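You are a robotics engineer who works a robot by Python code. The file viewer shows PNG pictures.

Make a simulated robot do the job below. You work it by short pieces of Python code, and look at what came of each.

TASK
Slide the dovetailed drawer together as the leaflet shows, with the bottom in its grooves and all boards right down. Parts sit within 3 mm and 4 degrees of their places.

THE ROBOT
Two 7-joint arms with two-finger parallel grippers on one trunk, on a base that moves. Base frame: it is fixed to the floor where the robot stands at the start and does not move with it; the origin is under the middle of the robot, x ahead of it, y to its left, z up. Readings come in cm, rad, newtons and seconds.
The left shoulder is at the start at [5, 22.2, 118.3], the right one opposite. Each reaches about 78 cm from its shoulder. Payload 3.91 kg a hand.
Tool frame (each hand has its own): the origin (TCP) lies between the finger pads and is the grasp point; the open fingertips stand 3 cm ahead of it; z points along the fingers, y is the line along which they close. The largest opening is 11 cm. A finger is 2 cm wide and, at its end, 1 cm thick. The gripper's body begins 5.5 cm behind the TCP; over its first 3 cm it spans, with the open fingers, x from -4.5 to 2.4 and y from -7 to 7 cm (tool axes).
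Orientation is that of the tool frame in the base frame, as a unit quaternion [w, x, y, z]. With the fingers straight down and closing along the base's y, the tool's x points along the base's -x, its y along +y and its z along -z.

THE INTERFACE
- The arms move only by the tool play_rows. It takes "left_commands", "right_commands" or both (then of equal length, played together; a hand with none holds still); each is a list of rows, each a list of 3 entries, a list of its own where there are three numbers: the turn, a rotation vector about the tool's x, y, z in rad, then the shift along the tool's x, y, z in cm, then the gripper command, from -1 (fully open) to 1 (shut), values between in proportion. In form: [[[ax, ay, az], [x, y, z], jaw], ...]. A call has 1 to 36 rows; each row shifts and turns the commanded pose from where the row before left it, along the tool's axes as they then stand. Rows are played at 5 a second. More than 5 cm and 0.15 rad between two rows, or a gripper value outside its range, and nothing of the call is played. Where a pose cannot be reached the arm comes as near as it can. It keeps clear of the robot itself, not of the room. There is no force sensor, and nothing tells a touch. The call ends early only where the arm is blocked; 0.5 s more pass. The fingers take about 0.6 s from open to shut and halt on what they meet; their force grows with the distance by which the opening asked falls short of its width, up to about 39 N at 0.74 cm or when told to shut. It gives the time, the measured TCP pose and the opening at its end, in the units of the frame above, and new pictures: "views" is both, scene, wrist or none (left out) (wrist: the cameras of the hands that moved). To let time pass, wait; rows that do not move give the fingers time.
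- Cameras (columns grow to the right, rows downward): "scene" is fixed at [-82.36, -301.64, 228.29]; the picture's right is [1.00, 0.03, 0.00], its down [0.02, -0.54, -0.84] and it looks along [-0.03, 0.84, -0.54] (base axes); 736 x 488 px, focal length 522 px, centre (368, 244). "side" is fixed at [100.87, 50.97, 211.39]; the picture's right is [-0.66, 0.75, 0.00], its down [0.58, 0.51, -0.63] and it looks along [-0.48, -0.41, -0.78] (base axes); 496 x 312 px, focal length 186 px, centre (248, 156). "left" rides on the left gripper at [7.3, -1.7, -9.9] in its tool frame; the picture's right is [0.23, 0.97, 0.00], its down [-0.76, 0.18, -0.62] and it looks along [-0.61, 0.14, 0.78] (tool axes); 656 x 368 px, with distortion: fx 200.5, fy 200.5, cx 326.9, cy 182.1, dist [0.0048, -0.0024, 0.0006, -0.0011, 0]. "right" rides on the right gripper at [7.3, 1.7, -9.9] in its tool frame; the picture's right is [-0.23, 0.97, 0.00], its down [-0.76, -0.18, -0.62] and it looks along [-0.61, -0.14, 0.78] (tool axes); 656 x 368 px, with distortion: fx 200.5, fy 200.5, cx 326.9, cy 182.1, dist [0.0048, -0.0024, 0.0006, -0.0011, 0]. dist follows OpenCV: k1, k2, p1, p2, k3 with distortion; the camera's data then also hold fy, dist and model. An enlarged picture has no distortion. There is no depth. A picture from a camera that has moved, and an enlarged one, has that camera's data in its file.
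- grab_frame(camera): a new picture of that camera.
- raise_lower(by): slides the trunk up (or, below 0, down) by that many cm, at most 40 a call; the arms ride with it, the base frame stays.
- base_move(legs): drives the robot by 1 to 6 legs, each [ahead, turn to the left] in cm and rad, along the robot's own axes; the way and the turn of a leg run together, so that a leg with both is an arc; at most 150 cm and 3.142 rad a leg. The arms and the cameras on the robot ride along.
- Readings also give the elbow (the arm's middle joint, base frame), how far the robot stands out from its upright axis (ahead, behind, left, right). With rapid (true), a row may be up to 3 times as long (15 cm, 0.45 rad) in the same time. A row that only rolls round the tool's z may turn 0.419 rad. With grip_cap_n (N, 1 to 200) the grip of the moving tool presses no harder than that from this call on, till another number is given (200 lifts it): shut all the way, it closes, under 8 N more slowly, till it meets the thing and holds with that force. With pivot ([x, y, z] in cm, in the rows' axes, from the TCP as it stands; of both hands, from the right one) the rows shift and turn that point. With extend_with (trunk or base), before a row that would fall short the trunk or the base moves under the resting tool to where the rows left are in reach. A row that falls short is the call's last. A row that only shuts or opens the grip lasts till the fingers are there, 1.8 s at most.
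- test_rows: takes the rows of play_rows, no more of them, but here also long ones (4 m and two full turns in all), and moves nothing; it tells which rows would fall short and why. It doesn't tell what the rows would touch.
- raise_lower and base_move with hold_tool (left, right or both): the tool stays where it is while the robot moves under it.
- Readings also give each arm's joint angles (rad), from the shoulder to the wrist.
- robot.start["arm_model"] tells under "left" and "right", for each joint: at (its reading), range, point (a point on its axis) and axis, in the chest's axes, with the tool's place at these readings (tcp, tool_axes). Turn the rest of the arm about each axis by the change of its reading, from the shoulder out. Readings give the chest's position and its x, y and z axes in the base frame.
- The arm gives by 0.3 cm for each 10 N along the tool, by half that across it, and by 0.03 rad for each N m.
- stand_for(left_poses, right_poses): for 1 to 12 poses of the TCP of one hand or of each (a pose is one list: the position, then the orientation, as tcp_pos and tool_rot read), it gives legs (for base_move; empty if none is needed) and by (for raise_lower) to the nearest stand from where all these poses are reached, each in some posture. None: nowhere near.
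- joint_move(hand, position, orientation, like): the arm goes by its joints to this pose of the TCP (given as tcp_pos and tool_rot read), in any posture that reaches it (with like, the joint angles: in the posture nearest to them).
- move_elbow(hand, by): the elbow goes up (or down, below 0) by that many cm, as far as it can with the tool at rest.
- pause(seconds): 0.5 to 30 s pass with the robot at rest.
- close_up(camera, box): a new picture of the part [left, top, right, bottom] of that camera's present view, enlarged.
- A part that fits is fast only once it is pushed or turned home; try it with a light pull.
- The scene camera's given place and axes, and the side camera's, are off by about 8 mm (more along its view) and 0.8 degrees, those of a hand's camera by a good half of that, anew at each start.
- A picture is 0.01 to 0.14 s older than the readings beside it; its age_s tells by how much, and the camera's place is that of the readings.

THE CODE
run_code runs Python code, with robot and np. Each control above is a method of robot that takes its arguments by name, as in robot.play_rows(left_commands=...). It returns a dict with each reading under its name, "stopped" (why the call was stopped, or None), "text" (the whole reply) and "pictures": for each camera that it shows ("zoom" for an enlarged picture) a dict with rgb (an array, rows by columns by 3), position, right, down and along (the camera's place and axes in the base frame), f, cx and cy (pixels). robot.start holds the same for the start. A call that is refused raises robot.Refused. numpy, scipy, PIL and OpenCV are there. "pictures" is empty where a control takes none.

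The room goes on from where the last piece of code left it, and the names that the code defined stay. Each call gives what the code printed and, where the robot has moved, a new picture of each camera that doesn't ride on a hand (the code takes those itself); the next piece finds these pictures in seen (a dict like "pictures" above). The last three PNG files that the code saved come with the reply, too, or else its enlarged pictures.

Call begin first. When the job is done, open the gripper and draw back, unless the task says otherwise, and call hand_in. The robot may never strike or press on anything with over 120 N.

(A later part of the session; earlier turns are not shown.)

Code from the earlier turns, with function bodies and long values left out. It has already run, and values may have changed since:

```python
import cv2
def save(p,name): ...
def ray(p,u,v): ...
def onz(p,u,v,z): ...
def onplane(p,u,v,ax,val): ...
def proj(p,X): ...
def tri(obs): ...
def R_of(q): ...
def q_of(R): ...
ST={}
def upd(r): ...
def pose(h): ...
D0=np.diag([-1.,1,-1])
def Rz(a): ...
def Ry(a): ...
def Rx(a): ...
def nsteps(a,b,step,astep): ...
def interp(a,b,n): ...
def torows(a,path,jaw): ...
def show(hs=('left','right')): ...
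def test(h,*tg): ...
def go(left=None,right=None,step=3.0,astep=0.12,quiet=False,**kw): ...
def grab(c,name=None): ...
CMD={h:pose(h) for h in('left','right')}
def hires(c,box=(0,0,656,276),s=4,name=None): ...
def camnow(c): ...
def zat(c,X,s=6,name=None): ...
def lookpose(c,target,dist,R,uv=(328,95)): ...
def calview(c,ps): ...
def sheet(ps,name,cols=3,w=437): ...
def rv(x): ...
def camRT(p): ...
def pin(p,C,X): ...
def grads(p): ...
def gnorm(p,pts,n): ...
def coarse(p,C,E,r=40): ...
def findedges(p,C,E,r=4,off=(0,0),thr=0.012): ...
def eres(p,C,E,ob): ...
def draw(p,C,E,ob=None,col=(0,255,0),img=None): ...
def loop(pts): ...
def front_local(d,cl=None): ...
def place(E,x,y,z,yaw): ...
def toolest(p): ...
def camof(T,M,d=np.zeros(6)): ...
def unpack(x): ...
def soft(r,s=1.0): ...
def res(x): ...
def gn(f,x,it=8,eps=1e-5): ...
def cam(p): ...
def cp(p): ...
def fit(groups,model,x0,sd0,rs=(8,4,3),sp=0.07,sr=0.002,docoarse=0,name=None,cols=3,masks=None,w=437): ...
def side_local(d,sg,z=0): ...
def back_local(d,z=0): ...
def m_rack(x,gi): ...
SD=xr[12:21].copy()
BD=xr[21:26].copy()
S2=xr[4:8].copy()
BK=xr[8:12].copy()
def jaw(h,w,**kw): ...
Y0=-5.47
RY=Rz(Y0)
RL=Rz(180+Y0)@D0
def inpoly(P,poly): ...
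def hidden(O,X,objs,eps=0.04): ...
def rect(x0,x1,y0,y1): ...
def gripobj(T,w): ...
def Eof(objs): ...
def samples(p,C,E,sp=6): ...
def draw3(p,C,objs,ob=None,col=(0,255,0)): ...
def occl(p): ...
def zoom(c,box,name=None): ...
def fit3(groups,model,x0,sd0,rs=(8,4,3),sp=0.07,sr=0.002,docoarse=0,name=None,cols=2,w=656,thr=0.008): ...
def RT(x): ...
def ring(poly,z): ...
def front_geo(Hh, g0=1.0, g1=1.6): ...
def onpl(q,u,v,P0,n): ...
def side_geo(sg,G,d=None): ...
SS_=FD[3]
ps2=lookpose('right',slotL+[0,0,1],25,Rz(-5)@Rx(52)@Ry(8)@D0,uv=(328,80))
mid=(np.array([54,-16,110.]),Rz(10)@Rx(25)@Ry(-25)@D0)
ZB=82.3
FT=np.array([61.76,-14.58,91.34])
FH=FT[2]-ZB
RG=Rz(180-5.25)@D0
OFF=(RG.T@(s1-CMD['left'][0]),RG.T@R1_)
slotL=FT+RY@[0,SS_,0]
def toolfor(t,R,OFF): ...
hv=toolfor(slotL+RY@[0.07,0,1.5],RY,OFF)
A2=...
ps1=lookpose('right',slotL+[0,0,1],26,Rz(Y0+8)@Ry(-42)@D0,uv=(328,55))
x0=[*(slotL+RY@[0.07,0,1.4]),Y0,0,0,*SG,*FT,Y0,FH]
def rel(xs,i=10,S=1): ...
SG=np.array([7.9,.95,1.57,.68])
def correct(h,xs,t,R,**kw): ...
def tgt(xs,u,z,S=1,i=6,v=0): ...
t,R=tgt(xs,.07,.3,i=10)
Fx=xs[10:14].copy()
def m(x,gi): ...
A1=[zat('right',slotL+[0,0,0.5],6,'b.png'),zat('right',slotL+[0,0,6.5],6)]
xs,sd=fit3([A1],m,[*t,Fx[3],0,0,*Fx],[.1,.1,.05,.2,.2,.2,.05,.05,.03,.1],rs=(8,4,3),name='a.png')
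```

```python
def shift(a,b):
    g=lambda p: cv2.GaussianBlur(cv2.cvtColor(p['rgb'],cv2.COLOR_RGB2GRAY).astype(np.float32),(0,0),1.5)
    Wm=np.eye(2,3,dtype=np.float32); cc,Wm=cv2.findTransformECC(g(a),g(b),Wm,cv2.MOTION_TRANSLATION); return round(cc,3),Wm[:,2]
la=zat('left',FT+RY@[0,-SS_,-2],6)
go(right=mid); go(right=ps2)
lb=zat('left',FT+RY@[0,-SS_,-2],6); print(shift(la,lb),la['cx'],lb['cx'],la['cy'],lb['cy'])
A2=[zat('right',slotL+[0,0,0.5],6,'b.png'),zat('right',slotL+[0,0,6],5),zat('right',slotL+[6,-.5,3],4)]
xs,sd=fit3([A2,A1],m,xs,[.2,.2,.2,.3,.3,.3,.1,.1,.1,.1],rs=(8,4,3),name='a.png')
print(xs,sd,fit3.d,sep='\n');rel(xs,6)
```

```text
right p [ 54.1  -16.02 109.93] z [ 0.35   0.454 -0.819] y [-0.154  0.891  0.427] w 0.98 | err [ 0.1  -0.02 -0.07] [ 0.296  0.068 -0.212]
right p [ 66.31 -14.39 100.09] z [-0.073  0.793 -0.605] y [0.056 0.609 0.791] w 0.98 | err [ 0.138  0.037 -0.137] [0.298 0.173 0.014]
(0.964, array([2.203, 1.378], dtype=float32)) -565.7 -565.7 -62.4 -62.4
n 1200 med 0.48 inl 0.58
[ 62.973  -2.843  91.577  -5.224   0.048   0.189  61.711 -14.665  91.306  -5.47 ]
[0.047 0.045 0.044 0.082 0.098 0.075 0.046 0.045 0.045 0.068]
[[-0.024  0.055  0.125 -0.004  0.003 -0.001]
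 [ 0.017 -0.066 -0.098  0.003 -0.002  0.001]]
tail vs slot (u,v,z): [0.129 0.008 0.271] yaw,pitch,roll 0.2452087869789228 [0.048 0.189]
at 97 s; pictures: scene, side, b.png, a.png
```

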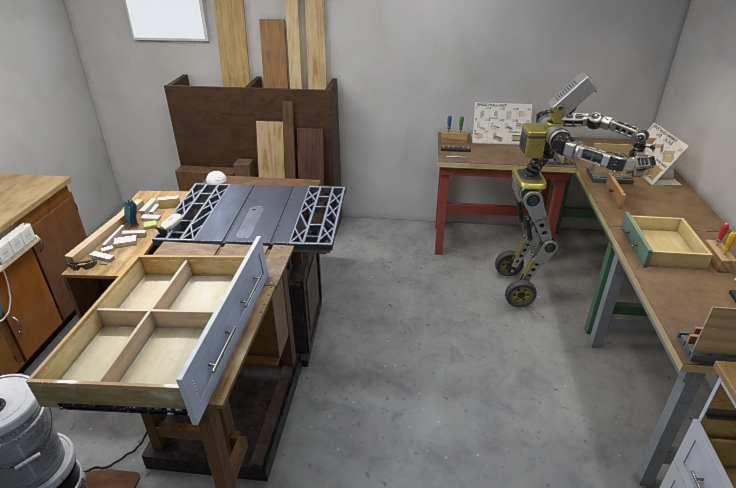

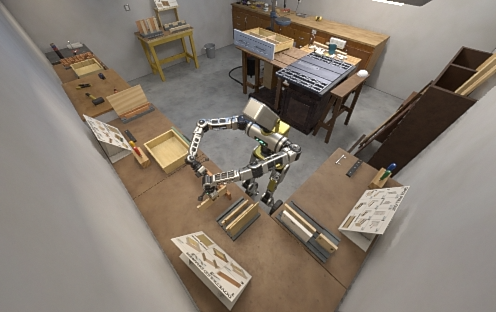

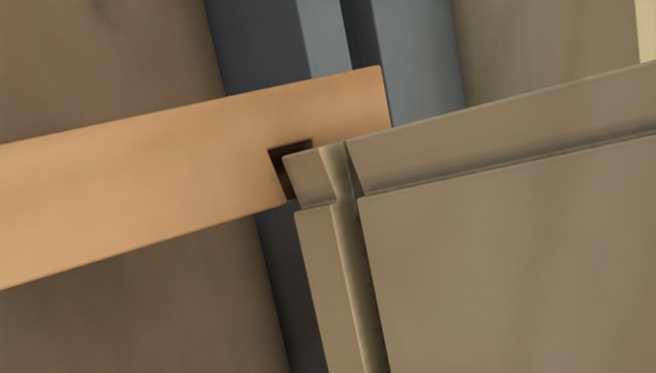

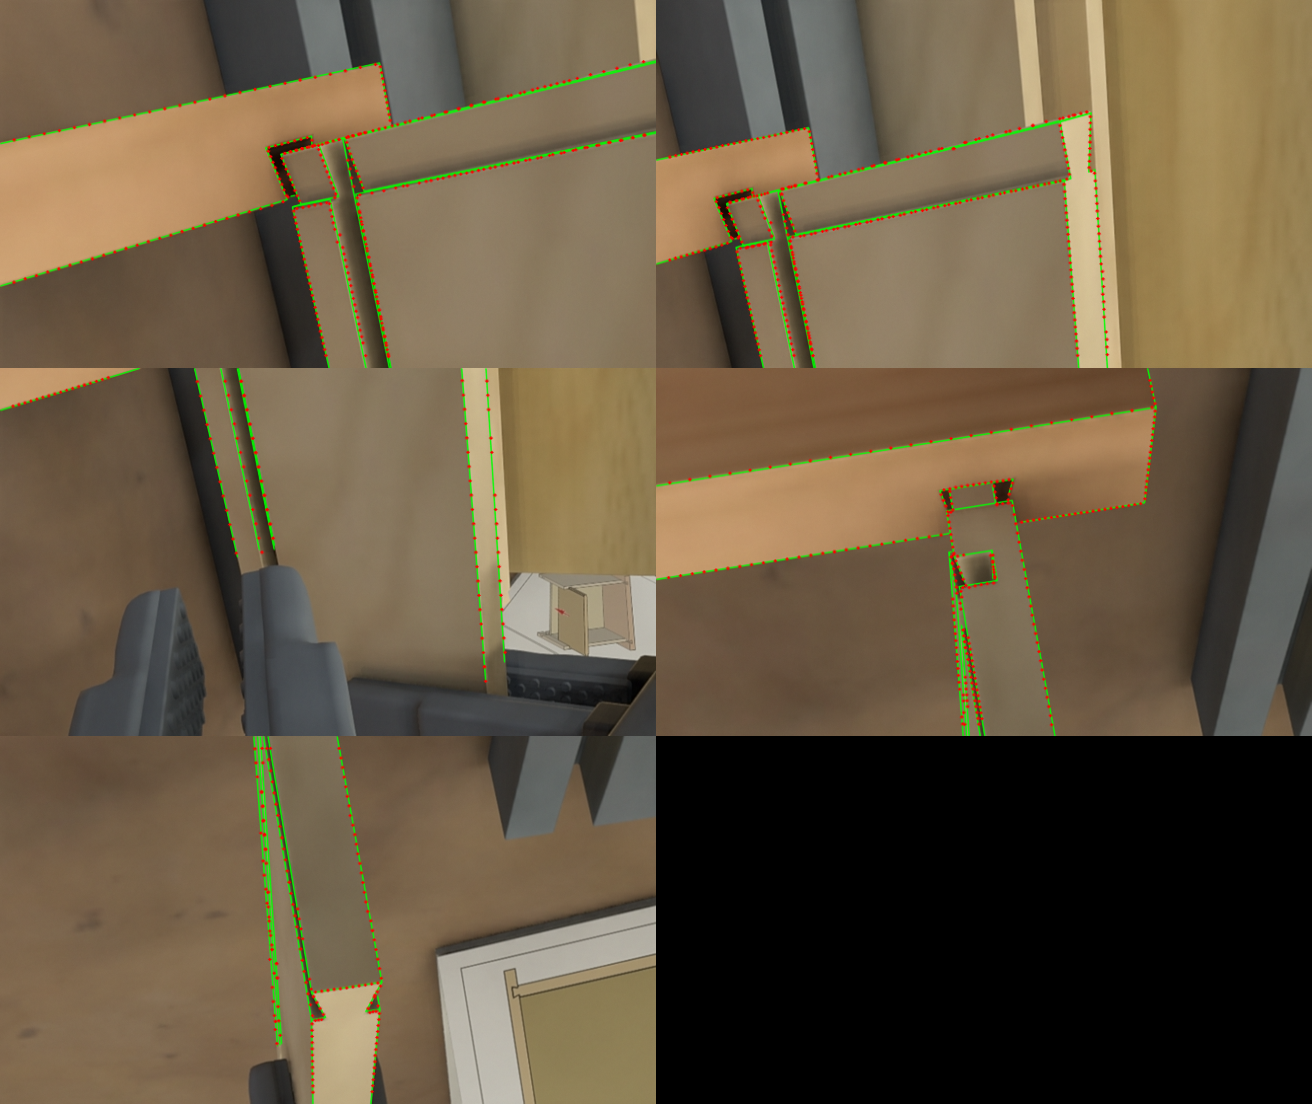

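```python
def nudge(h,d,step=.2,**kw): return go(**{h:(CMD[h][0]+np.array(d,float),CMD[h][1])},step=step,**kw)
nudge('left',RY@[-.06,0,0]); nudge('left',[0,0,-.8],step=.15)
A2=[zat('right',slotL+[0,0,0.5],6,'b.png'),zat('right',slotL+[0,0,6],5)]
x1=xs.copy();x1[:3]+=[-.06,0,-.8]
x2,sd=fit3([A2],m,x1,[.2,.05,.2,.2,.3,.2,.1,.05,.05,.1],rs=(8,4,3),name='a.png')
print(x2,sd,sep='\n');rel(x2,6)
```

```text
left p [73.45 -3.95 98.16] z [ 0.004  0.006 -1.   ] y [-0.1   -0.995 -0.006] w 1.17 | err [ 0.079 -0.015 -0.141] [ 0.18   0.093 -0.04 ]
left p [73.45 -3.95 97.43] z [ 0.004  0.006 -1.   ] y [-0.1   -0.995 -0.006] w 1.17 | err [ 0.079 -0.015 -0.071] [ 0.18   0.093 -0.04 ]
n 676 med 0.35 inl 0.66
[ 62.967  -2.871  90.913  -5.101  -0.16    0.745  61.751 -14.693  91.283  -5.451]
[0.058 0.035 0.046 0.118 0.11  0.126 0.056 0.037 0.042 0.074]
tail vs slot (u,v,z): [ 0.088  0.003 -0.371] yaw,pitch,roll 0.35030481989142714 [-0.16   0.745]
at 99 s; pictures: scene, side, b.png, a.png
```

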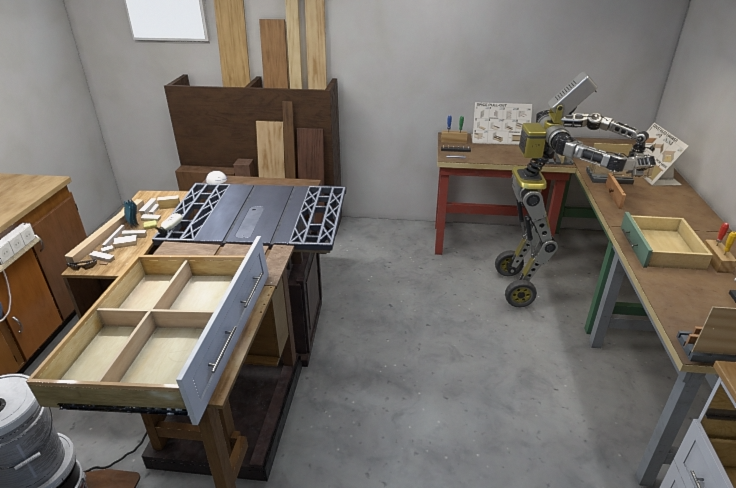

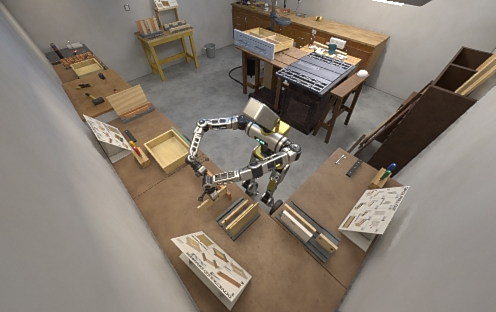

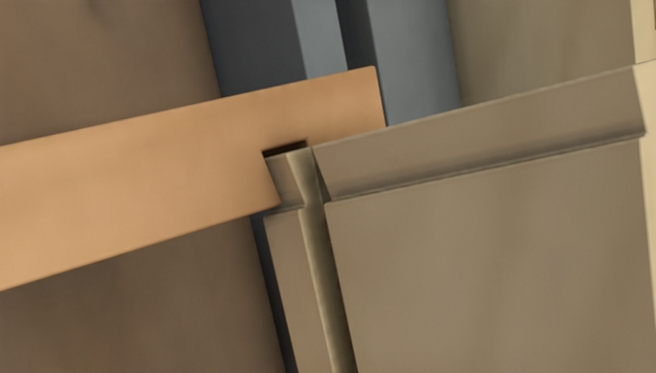

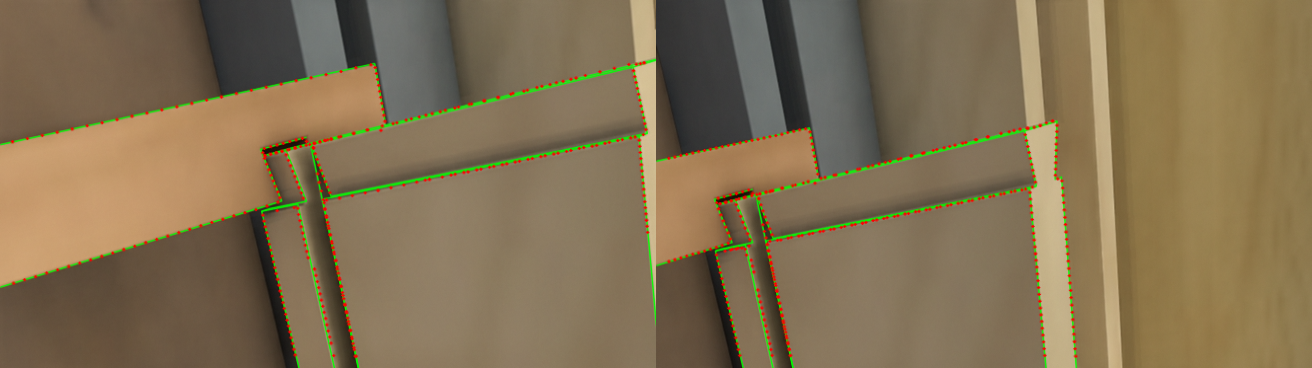

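```python
nudge('left',[0,0,-1.5],step=.2)
b1=zat('right',slotL+[0,0,0.5],6)
nudge('left',[0,0,-2.5],step=.3)
A2=[zat('right',slotL+[0,0,0.5],6),zat('right',slotL+[3,0,2],4)]
x1=x2.copy();x1[:3]+=[0,0,-4];x1[5]=.3
x3,sd=fit3([A2],m,x1,[.2,.05,.2,.2,.3,.2,.1,.05,.05,.1],rs=(8,4,3),name='a.png')
print(x3,sd,sep='\n');rel(x3,6)
sheet([b1,A2[0]],'b.png',2,656)
```

```text
left p [73.42 -3.86 95.84] z [ 0.004  0.006 -1.   ] y [-0.1   -0.995 -0.006] w 1.17 | err [ 0.049  0.075 -0.161] [ 0.18   0.093 -0.04 ]
left p [73.4  -3.81 93.22] z [ 0.004  0.006 -1.   ] y [-0.098 -0.995 -0.006] w 1.17 | err [ 0.029  0.125 -0.281] [0.18  0.093 0.074]
n 529 med 0.22 inl 0.74
[ 62.968  -2.875  86.819  -5.001  -0.114   0.638  61.773 -14.727  91.279  -5.463]
[0.06  0.037 0.049 0.131 0.134 0.123 0.056 0.037 0.042 0.075]
tail vs slot (u,v,z): [ 0.062  0.031 -4.46 ] yaw,pitch,roll 0.4622133159112565 [-0.114  0.638]
at 103 s; pictures: scene, side, a.png, b.png
```

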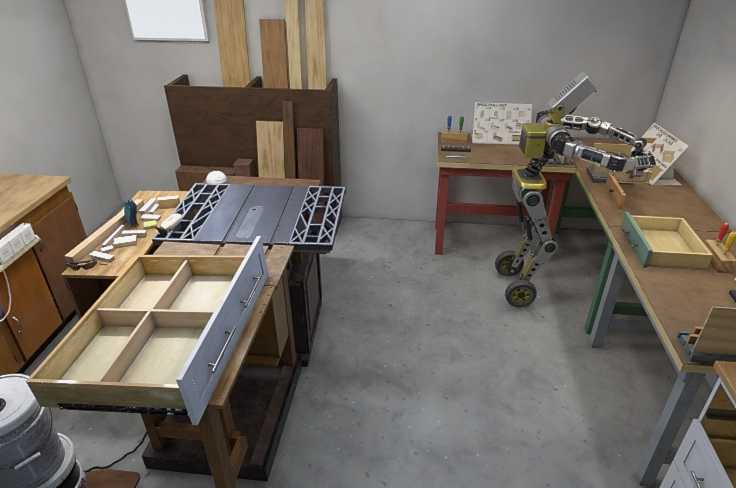

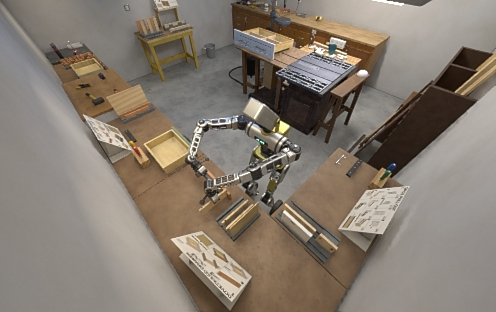

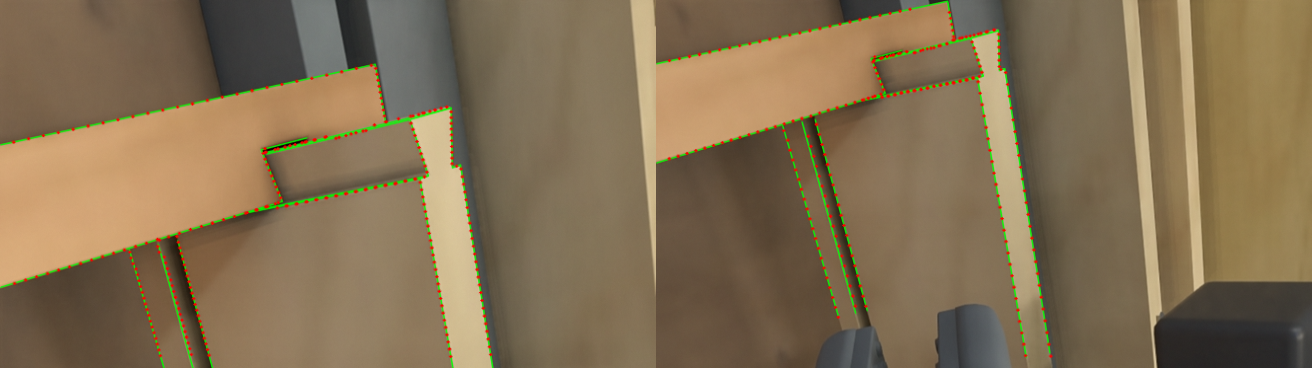

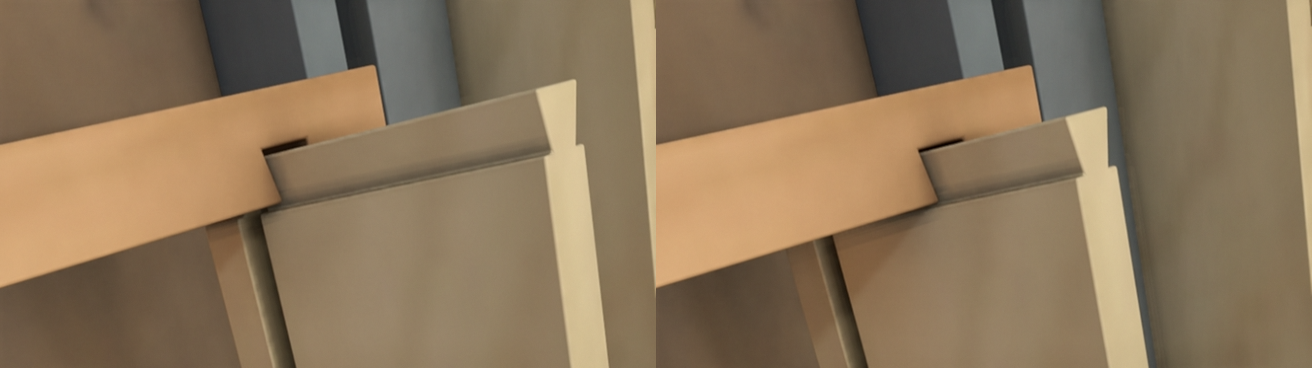

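```python
nudge('right',[-1,-3,1.5],step=1.5)
nudge('left',[0,-.03,-4.1],step=.3)
def chk(name='a.png'):
    global x3
    A2=[zat('right',slotL+[0,0,-0.5],6),zat('right',slotL+[5,0,-4],4)]
    x1=x3.copy();x1[2]=max(ZB,ST['left_tcp_pos'][2]-6.4)
    x3,sd=fit3([A2],m,x1,[.2,.05,.2,.2,.3,.2,.1,.05,.05,.1],rs=(10,4,3),name=name)
    print(x3);rel(x3,6);return A2
a=chk()
nudge('left',[0,0,-.6],step=.1)
a=chk('b.png')
```

```text
right p [ 65.34 -17.44 101.69] z [-0.07   0.791 -0.608] y [0.052 0.611 0.79 ] w 0.98 | err [ 0.168 -0.013 -0.037] [ 0.148 -0.087  0.022]
left p [73.39 -3.8  89.27] z [ 0.004  0.006 -1.   ] y [-0.1   -0.995 -0.006] w 1.17 | err [ 0.019  0.165 -0.131] [ 0.18   0.093 -0.04 ]
n 343 med 0.13 inl 0.93
[ 62.986  -2.875  82.834  -5.015  -0.107   0.691  61.822 -14.761  91.289  -5.542]
tail vs slot (u,v,z): [ 0.011  0.062 -8.455] yaw,pitch,roll 0.5271480105780029 [-0.107  0.691]
left p [73.31 -3.8  88.72] z [ 0.004  0.006 -1.   ] y [-0.1   -0.995 -0.006] w 1.17 | err [-0.061  0.165 -0.081] [ 0.18   0.093 -0.04 ]
n 387 med 0.14 inl 0.94
[ 62.977  -2.881  82.296  -5.023  -0.058   0.729  61.849 -14.77   91.297  -5.588]
tail vs slot (u,v,z): [-0.035  0.061 -9.001] yaw,pitch,roll 0.5646286105990956 [-0.058  0.729]
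at 109 s; pictures: scene, side, a.png, b.png
```

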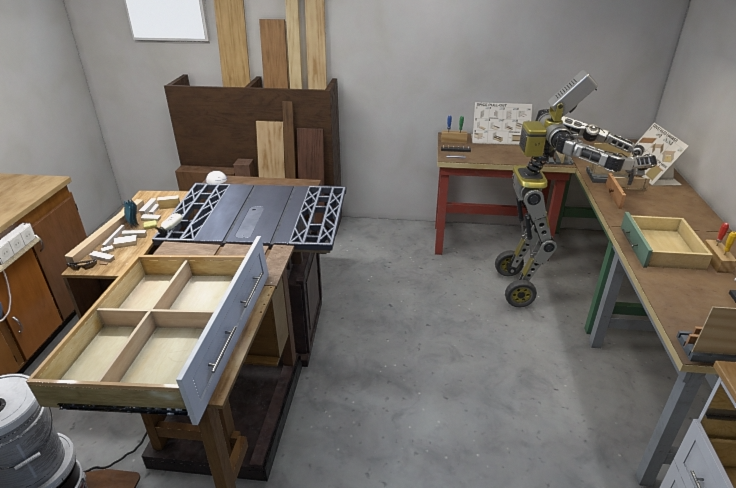

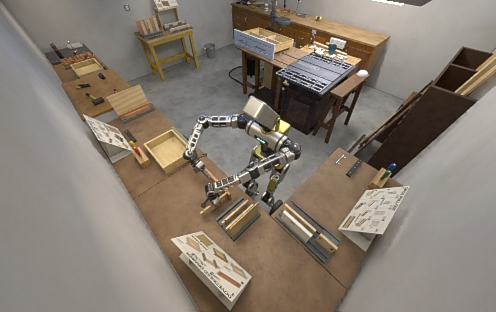

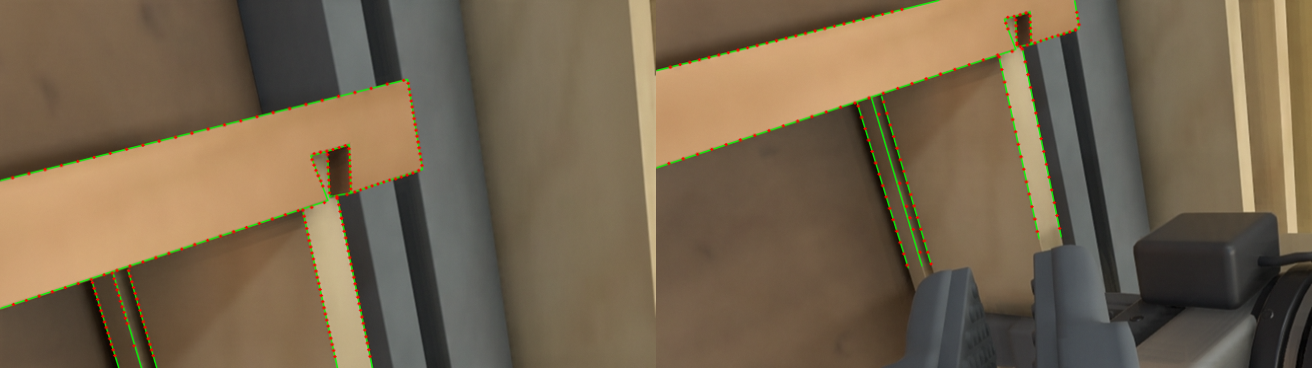

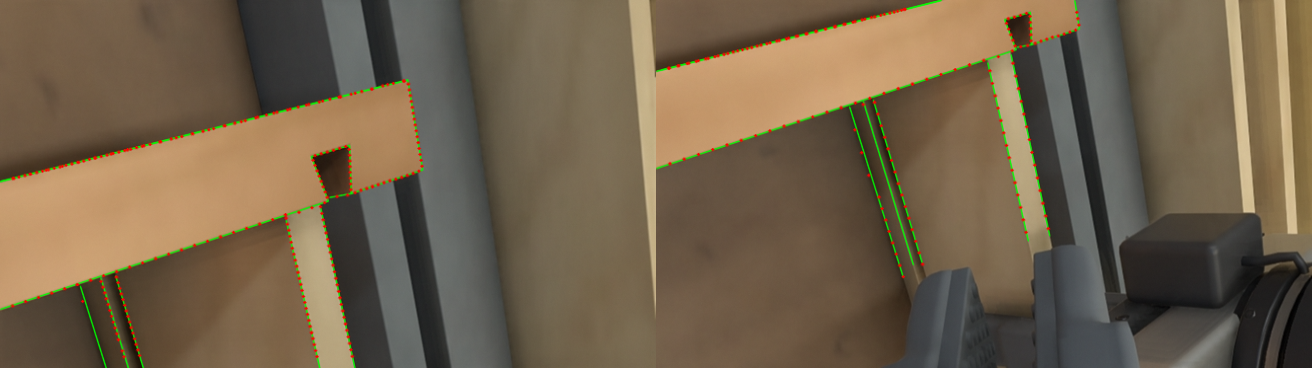

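```python
nudge('left',[0,0,-.4],step=.1)
a=chk('b.png')
nudge('left',[0,0,.8],step=.1)
b=[zat('right',slotL+[0,0,-0.5],6)]
sheet([a[0],b[0]],'a.png',2,656)
x1=x3.copy();x1[2]+=.3
x4,sd=fit3([b],m,x1,[.2,.05,.3,.2,.3,.2,.1,.05,.3,.1],rs=(12,4,3));print(x4);rel(x4,6)
```

```text
left p [73.39 -3.74 88.66] z [ 0.     0.008 -1.   ] y [-0.098 -0.995 -0.008] w 1.17 | err [0.019 0.225 0.259] [0.305 0.316 0.075]
n 335 med 0.18 inl 0.94
[ 62.962  -2.892  82.249  -5.105   0.163   0.696  61.823 -14.771  91.308  -5.524]
tail vs slot (u,v,z): [-0.01   0.053 -9.058] yaw,pitch,roll 0.4186984827654783 [0.163 0.696]
left p [73.53 -3.83 89.16] z [ 0.004  0.008 -1.   ] y [-0.098 -0.995 -0.008] w 1.17 | err [ 0.159  0.135 -0.041] [0.294 0.088 0.074]
n 244 med 0.09 inl 0.92
[ 62.984  -2.888  82.583  -5.073   0.079   0.728  61.847 -14.793  91.319  -5.582]
tail vs slot (u,v,z): [-0.027  0.079 -8.736] yaw,pitch,roll 0.5086143961004534 [0.079 0.728]
at 112 s; pictures: scene, side, b.png, a.png
```

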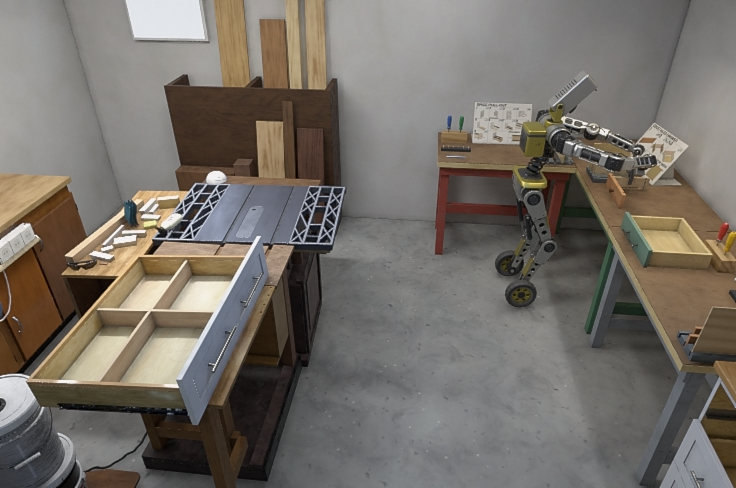

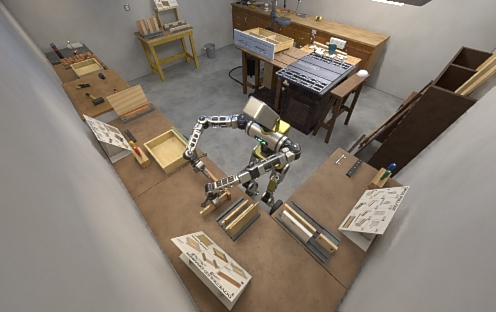

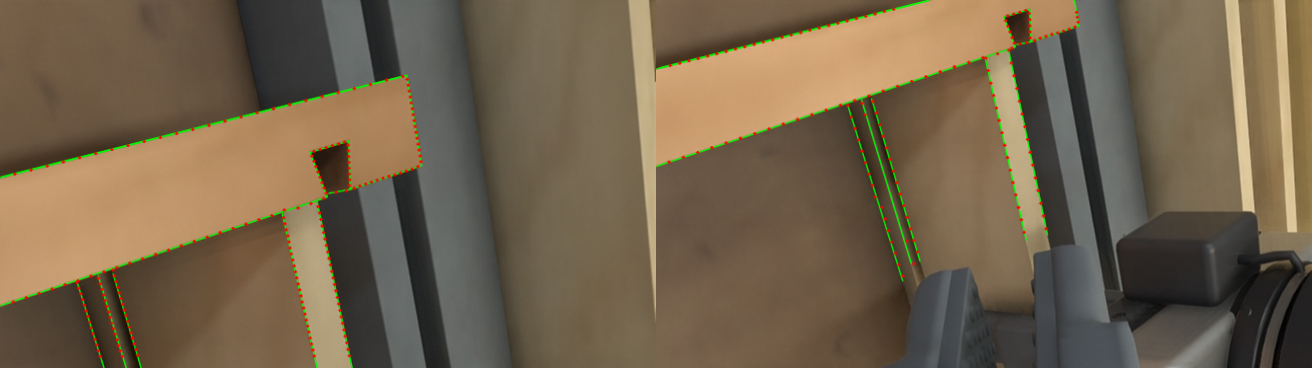

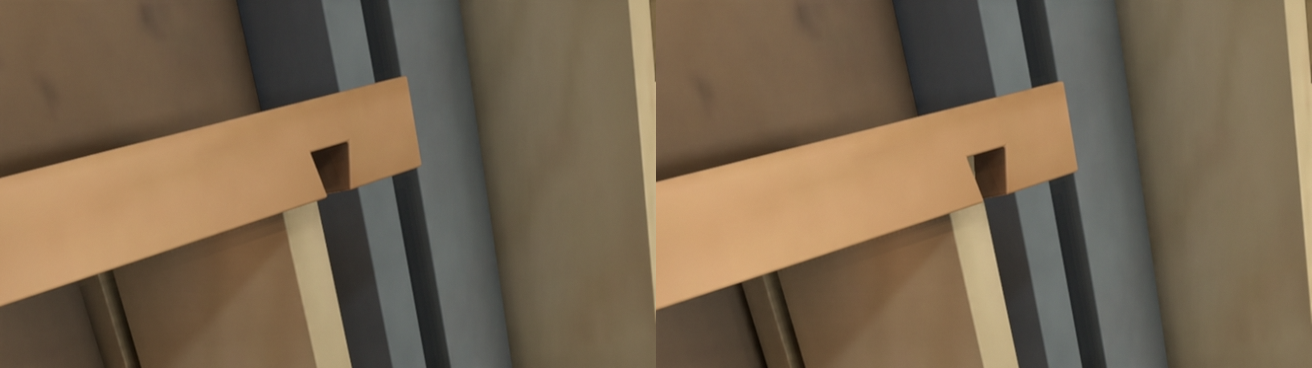

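```python
nudge('left',[0,0,-.5],step=.1)
jaw('left',1.7); jaw('left',3.2)
nudge('left',[0,0,7],step=1.5)
a=[zat('right',slotL+[0,0,-0.5],6),zat('right',slotL+[5,0,-4],4)]
x4,sd=fit3([a],m,x3,[.2,.05,.3,.5,.1,.4,.1,.05,.05,.1],rs=(8,4,3),name='a.png');print(x4);rel(x4,6)
g2=S2[:3]+RY@[10.5,0,-1.2]; print(g2)
slotR=FT+RY@[0,-SS_,0]
for nm,R in(('D0',RY@D0),('flip',Rz(180+Y0)@D0)):
    for h in('left','right'):
        r=robot.stand_for(**{h+'_poses':[[*p,*q_of(R)] for p in (g2,g2+[0,0,11],slotR+RY@[10.5,0,8],slotR+RY@[10.5,0,-2.6])]}); print(nm,h,r['text'])
```

```text
left p [73.43 -3.85 88.63] z [ 0.002  0.006 -1.   ] y [-0.1   -0.995 -0.006] w 1.17 | err [ 0.059  0.115 -0.071] [ 0.186  0.208 -0.04 ]
left width 1.74 None
left width 3.18 None
left p [73.57 -3.92 95.66] z [ 0.01   0.005 -1.   ] y [-0.1   -0.995 -0.006] w 3.18 | err [ 0.199  0.045 -0.041] [ 0.163 -0.25  -0.041]
n 405 med 0.16 inl 0.97
[ 62.949  -2.901  82.262  -5.198   0.171   0.344  61.839 -14.778  91.315  -5.584]
tail vs slot (u,v,z): [-0.051  0.048 -9.053] yaw,pitch,roll 0.3864821506188232 [0.171 0.344]
[68.528 11.786 89.794]
D0 left legs: [[0.0, -0.785], [21.21, 0.0], [0.0, 0.524]]
by: 0.0
D0 right legs: [[0.0, 0.524]]
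by: 0.0
flip left legs: [[0.0, -0.785], [21.21, 0.0], [0.0, 0.524]]
by: 0.0
flip right legs: [[0.0, 0.524]]
by: 0.0
at 116 s; pictures: scene, side, a.png
```

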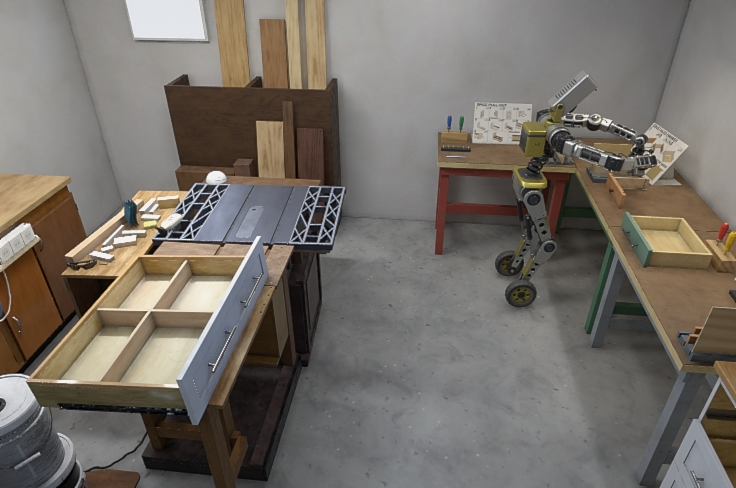

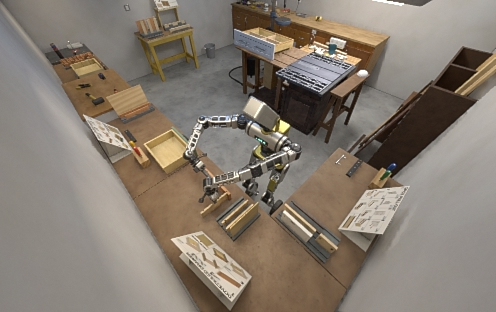

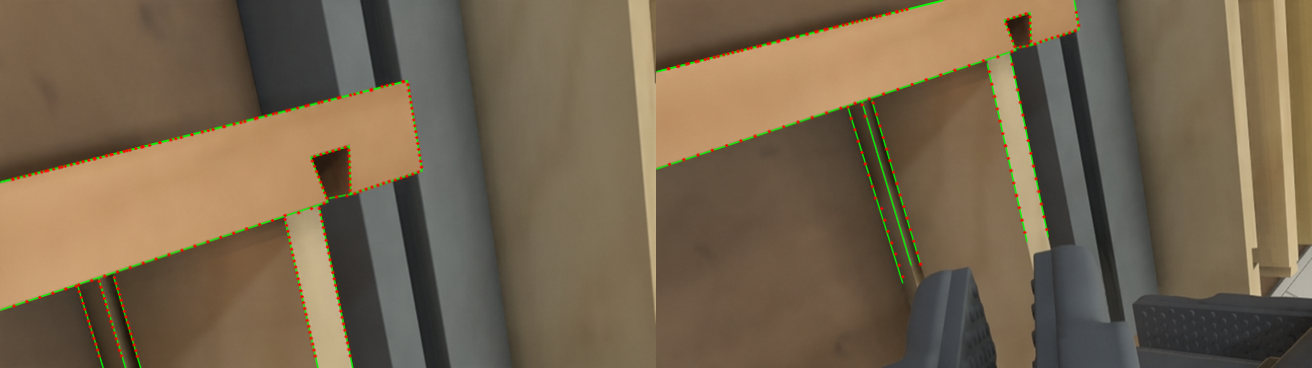

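```python
go(right=mid,left=([66,4,110],RL),step=2.5)
go(right=([50,-24,113],Rz(0)@D0),left=([56,14,113],RL))
def base(legs,**kw):
    r=upd(robot.base_move(legs=legs,**kw)); print(r['stopped'],ST['robot x, y, heading'],ST['stands out'])
    for h in('left','right'): CMD[h]=pose(h)
    show()
base([[0,-0.44],[8,0]])
gR=slotR+RY@[10.57,0,-2.4]
test('left',(g2+[0,0,20],RL),(g2,RL),(g2+[0,0,10],RL),(gR+[0,0,10.5],RL),(gR,RL))
```

```text
left p [ 66.05   4.   109.88] z [ 0.     0.004 -1.   ] y [-0.098 -0.995 -0.004] w 3.18 | err [ 0.05  0.   -0.12] [ 0.229 -0.011 -0.146]
right p [ 54.02 -15.92 110.1 ] z [ 0.348  0.454 -0.82 ] y [-0.157  0.891  0.427] w 0.98 | err [0.02 0.08 0.1 ] [0.248 0.125 0.033]
left p [ 56.13  13.9  113.18] z [ 0.     0.004 -1.   ] y [-0.098 -0.995 -0.004] w 3.18 | err [ 0.13 -0.1   0.18] [ 0.229 -0.011 -0.146]
right p [ 50.08 -24.03 112.98] z [-0.002  0.006 -1.   ] y [0.002 1.    0.006] w 0.98 | err [ 0.08 -0.03 -0.02] [ 0.344  0.115 -0.115]
None [24.34, -2.83, -0.431] [49.1, 29.3, 45.1, 54.3]
left p [ 65.33  -6.81 112.89] z [ 0.004  0.005 -1.   ] y [-0.506 -0.863 -0.006] w 3.18 | err [0. 0. 0.] [0. 0. 0.]
right p [ 44.16 -38.83 112.83] z [-0.001  0.004 -1.   ] y [0.418 0.908 0.003] w 0.98 | err [0. 0. 0.] [0. 0. 0.]
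every row is in reach
at 123 s; pictures: scene, side
```

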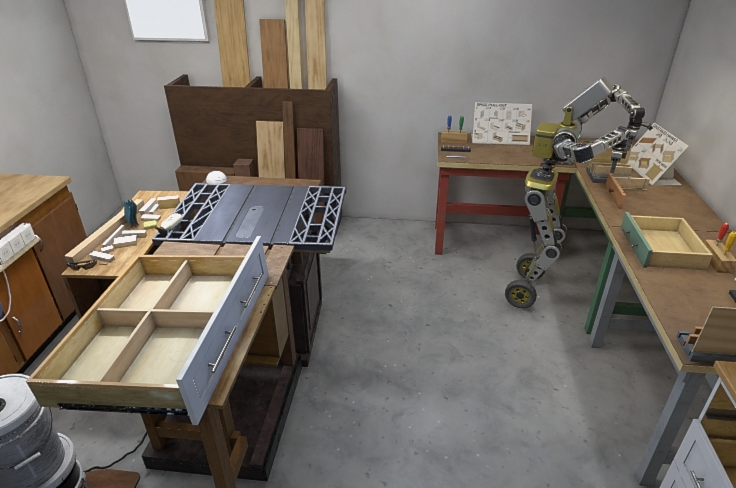

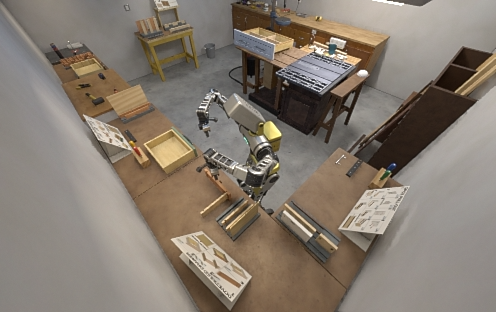

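```python
go(left=(g2+[0,0,21],RL)); go(left=(g2+[0,0,7],RL),step=2)
print(ST['left_elbow'],ST['left_joint angles'])
grab('left','b.png')
def toplev(o,z=0): return dict(E=o,P=[])
a=[zoom('left',[230,0,430,112]),zoom('left',[230,90,430,202])]
def m2(x,gi): return [dict(E=side_local(SD,1),P=[],**RT(x[:4])),dict(E=back_local(BD),P=[],**RT(np.r_[BK[:2]+x[:2]-S2[:2],x[2],x[3]]))]
x,sd=fit3([a],m2,S2,[.05,.2,.1,.3],rs=(10,4,3),name='a.png',sp=.001,sr=.0005);print(x,S2,toolest(a[0])[0]-CMD['left'][0])
```

```text
left p [ 68.49  11.95 110.72] z [ 0.002 -0.006 -1.   ] y [-0.092 -0.996  0.006] w 3.18 | err [-0.038  0.164 -0.074] [-0.349 -0.098  0.197]
left p [68.53 11.97 96.93] z [ 0.     0.002 -1.   ] y [-0.094 -0.996 -0.002] w 3.18 | err [0.002 0.184 0.136] [ 0.114 -0.005  0.083]
[56.89, 38.09, 120.96] [1.955, 1.365, -2.11, 2.176, -1.6, 1.393, 1.129]
n 174 med 0.16 inl 1.0
[58.077 12.892 90.911 -5.588] [58.076 12.787 90.994 -5.462] [0.025 0.191 0.146]
at 127 s; pictures: scene, side, b.png, a.png
```

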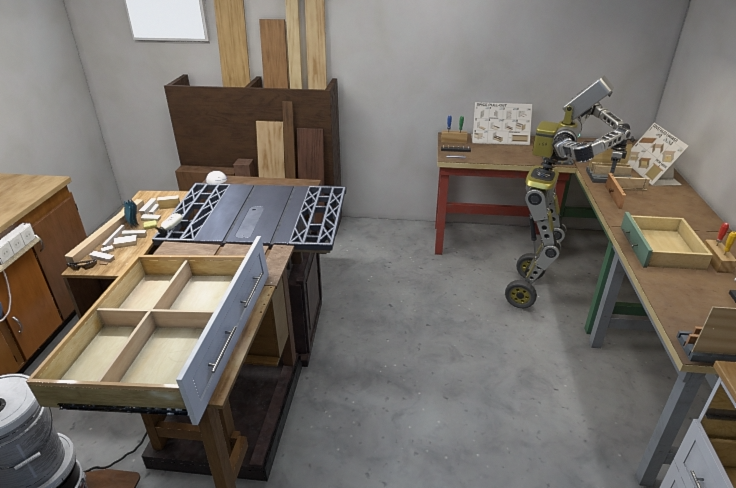

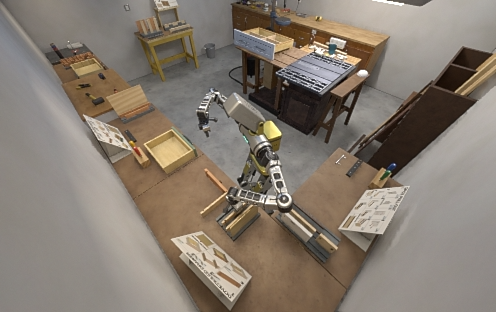

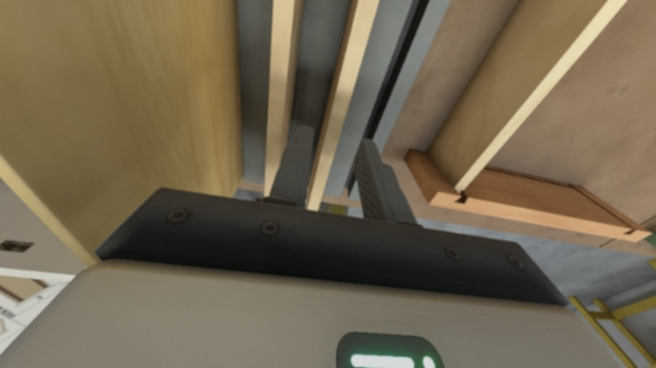

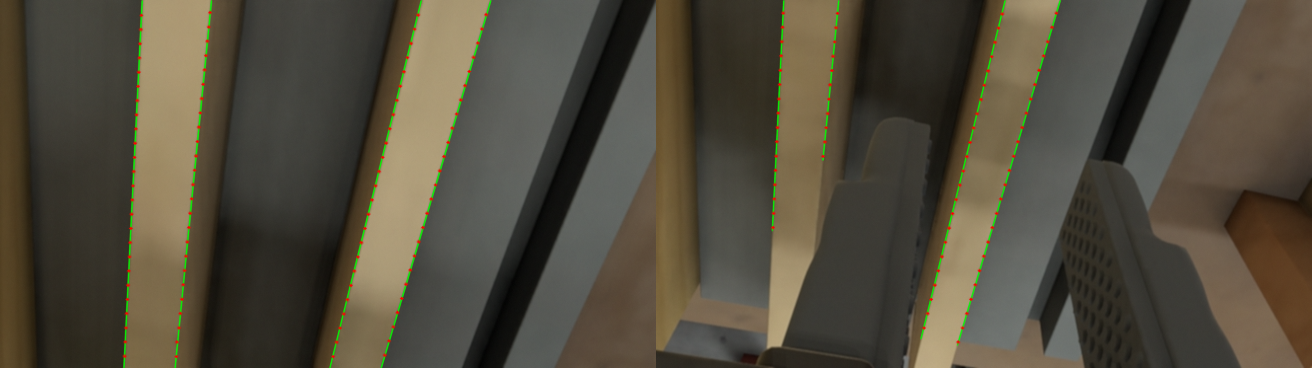

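```python
go(left=(g2+[0,-.11,-.2],RL),step=1.2)
print(ST['left_elbow'])
jaw('left',0)
OFF=(RL.T@(np.array([S2[0],S2[1],S2[2]-7.9])-CMD['left'][0]),RL.T@RY)
nudge('left',[0,0,3.5],step=.6)
nudge('left',[0,0,6.3],step=1.2)
grab('left','a.png')
```

```text
left p [68.61 11.75 89.56] z [ 0.     0.002 -1.   ] y [-0.094 -0.996 -0.002] w 3.18 | err [ 0.082  0.074 -0.034] [ 0.114 -0.005  0.083]
[58.44, 36.65, 119.43]
left width 1.15 None
left p [68.64 11.72 93.2 ] z [ 0. -0. -1.] y [-0.092 -0.996  0.   ] w 1.15 | err [0.112 0.044 0.106] [-0.    -0.     0.197]
left p [68.67 11.51 99.56] z [ 0. -0. -1.] y [-0.094 -0.996  0.   ] w 1.15 | err [ 0.142 -0.166  0.166] [-0.    -0.     0.083]
at 132 s; pictures: scene, side, a.png
```

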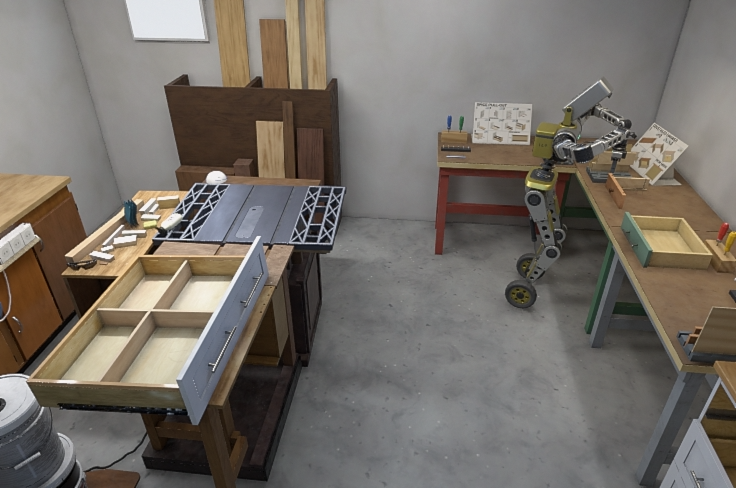

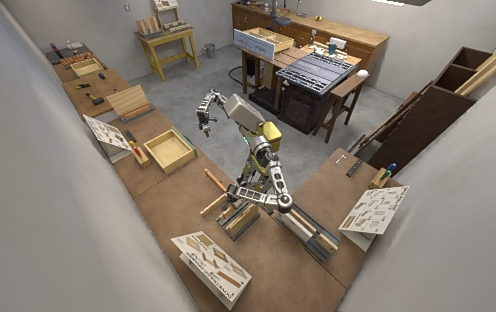

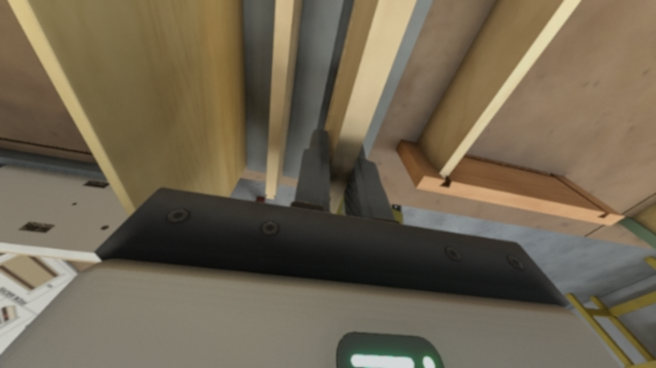

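```python
Fx=np.array([61.78,-14.66,91.32,-5.5]); slotR=Fx[:3]+Rz(Fx[3])@[0,-SS_,0]
hv=toolfor(slotR+RY@[0.07,0,1.5],RY,OFF)
go(left=([75,2,CMD['left'][0][2]],RL),step=.7)
assert ST['left_width']>1
go(left=(hv[0]+[1.5,0,.2],hv[1]),step=.9)
assert ST['left_width']>1
go(left=hv,step=.4)
ps2=lookpose('right',slotR+[0,0,1],25,Rz(-5)@Rx(52)@Ry(8)@D0,uv=(328,80))
ps1=lookpose('right',slotR+[0,0,1],26,Rz(Y0+8)@Ry(-42)@D0,uv=(328,55))
mid=(np.array([52,-39,110.]),Rz(10)@Rx(25)@Ry(-25)@D0)
test('right',mid,ps2,mid,ps1)
```

```text
left p [75.08  1.84 99.46] z [ 0.     0.002 -1.   ] y [-0.094 -0.996 -0.002] w 1.15 | err [ 0.08  -0.16   0.066] [ 0.114 -0.005  0.083]
left p [ 72.77 -27.61  99.32] z [-0.002  0.002 -1.   ] y [-0.094 -0.996 -0.002] w 1.15 | err [ 0.107 -0.006 -0.2  ] [0.12  0.109 0.083]
left p [ 71.5  -27.68  99.26] z [ 0.     0.002 -1.   ] y [-0.094 -0.996 -0.002] w 1.15 | err [ 0.337 -0.076 -0.06 ] [ 0.114 -0.005  0.083]
right hand would fall short: row 9 (row 9: joint 4 at its end (1 is at the shoulder); short by 0.4 cm and 0.017 rad; the last pose is in reach with the trunk moved by -5.0 cm; with extend_with the robot looks for a place from which the rows are in reach)
at 144 s; pictures: scene, side
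```

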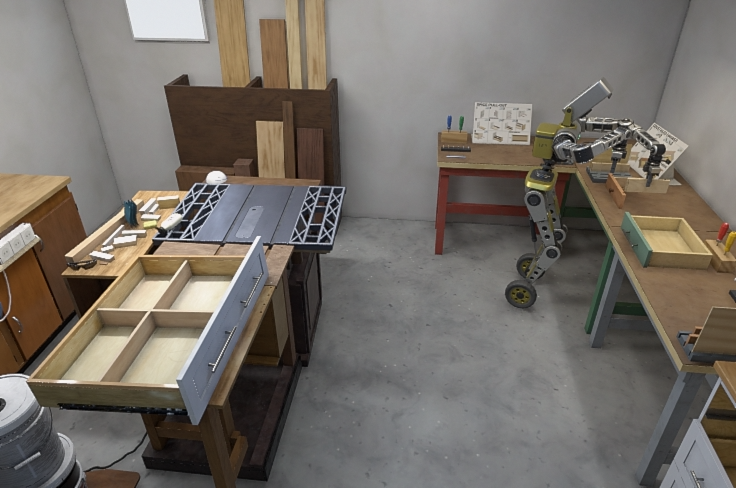

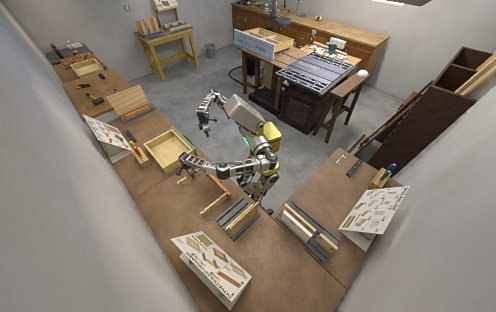

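```python
ps1=lookpose('right',slotR+[0,0,1],26,Rz(Y0+10)@Ry(-35)@D0,uv=(328,55));print(ps1[0])
r=test('right',mid,ps2,mid,ps1)
assert 'every row' in r['text']
go(right=mid); go(right=ps2)
A2=[zat('right',slotR+[0,0,0.5],6),zat('right',slotR+[0,0,7],5),zat('right',slotR+[6,-.5,4],4)]
go(right=mid); go(right=ps1,step=2)
A1=[zat('right',slotR+[0,0,0.5],6),zat('right',slotR+[0,0,7],6),zat('right',slotR+[0,23,-1],4)]
def m(x,gi): return [dict(**side_geo(1,SG),**RT(x[:6])),dict(**front_geo(FH),**RT(x[6:10]))]
x0=[*(slotR+RY@[0.25,0,1.4]),Y0,0,0,*Fx]
xs,sd=fit3([A2,A1],m,x0,[.3,.3,.3,.4,.5,.5,.1,.1,.1,.2],rs=(12,6,3,3),name='a.png')
print(xs,sd,fit3.d,sep='\n');rel(xs,6,-1);print(ST['left_width'])
```

```text
[ 55.478 -28.112 107.72 ]
every row is in reach
right p [ 52.17 -39.11 110.02] z [ 0.354  0.45  -0.82 ] y [-0.163  0.893  0.419] w 0.98 | err [ 0.17 -0.11  0.02] [-0.13  -0.404  0.189]
right p [ 63.91 -38.16 100.4 ] z [-0.067  0.793 -0.606] y [0.053 0.609 0.791] w 0.98 | err [-0.041 -0.001  0.136] [ 0.295 -0.135 -0.137]
right p [ 52.08 -39.12 110.25] z [ 0.352  0.449 -0.822] y [-0.157  0.894  0.421] w 0.98 | err [ 0.08 -0.12  0.25] [-0.098 -0.084 -0.09 ]
right p [ 55.61 -28.06 108.04] z [ 0.575  0.044 -0.817] y [-0.079  0.997 -0.002] w 0.98 | err [0.132 0.052 0.32 ] [-0.099 -0.205  0.005]
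n 876 med 0.26 inl 0.78
[ 60.926 -26.722  92.675  -3.234  -0.192  -0.313  61.717 -14.765  91.312  -5.55 ]
[0.046 0.045 0.045 0.125 0.073 0.088 0.049 0.045 0.047 0.074]
[[-0.001  0.089 -0.114  0.002 -0.002  0.001]
 [ 0.03  -0.026  0.121  0.002  0.005 -0.004]]
tail vs slot (u,v,z): [ 0.369 -0.096  1.364] yaw,pitch,roll 2.316386584968505 [-0.192 -0.313]
1.15
at 153 s; pictures: scene, side, a.png
```

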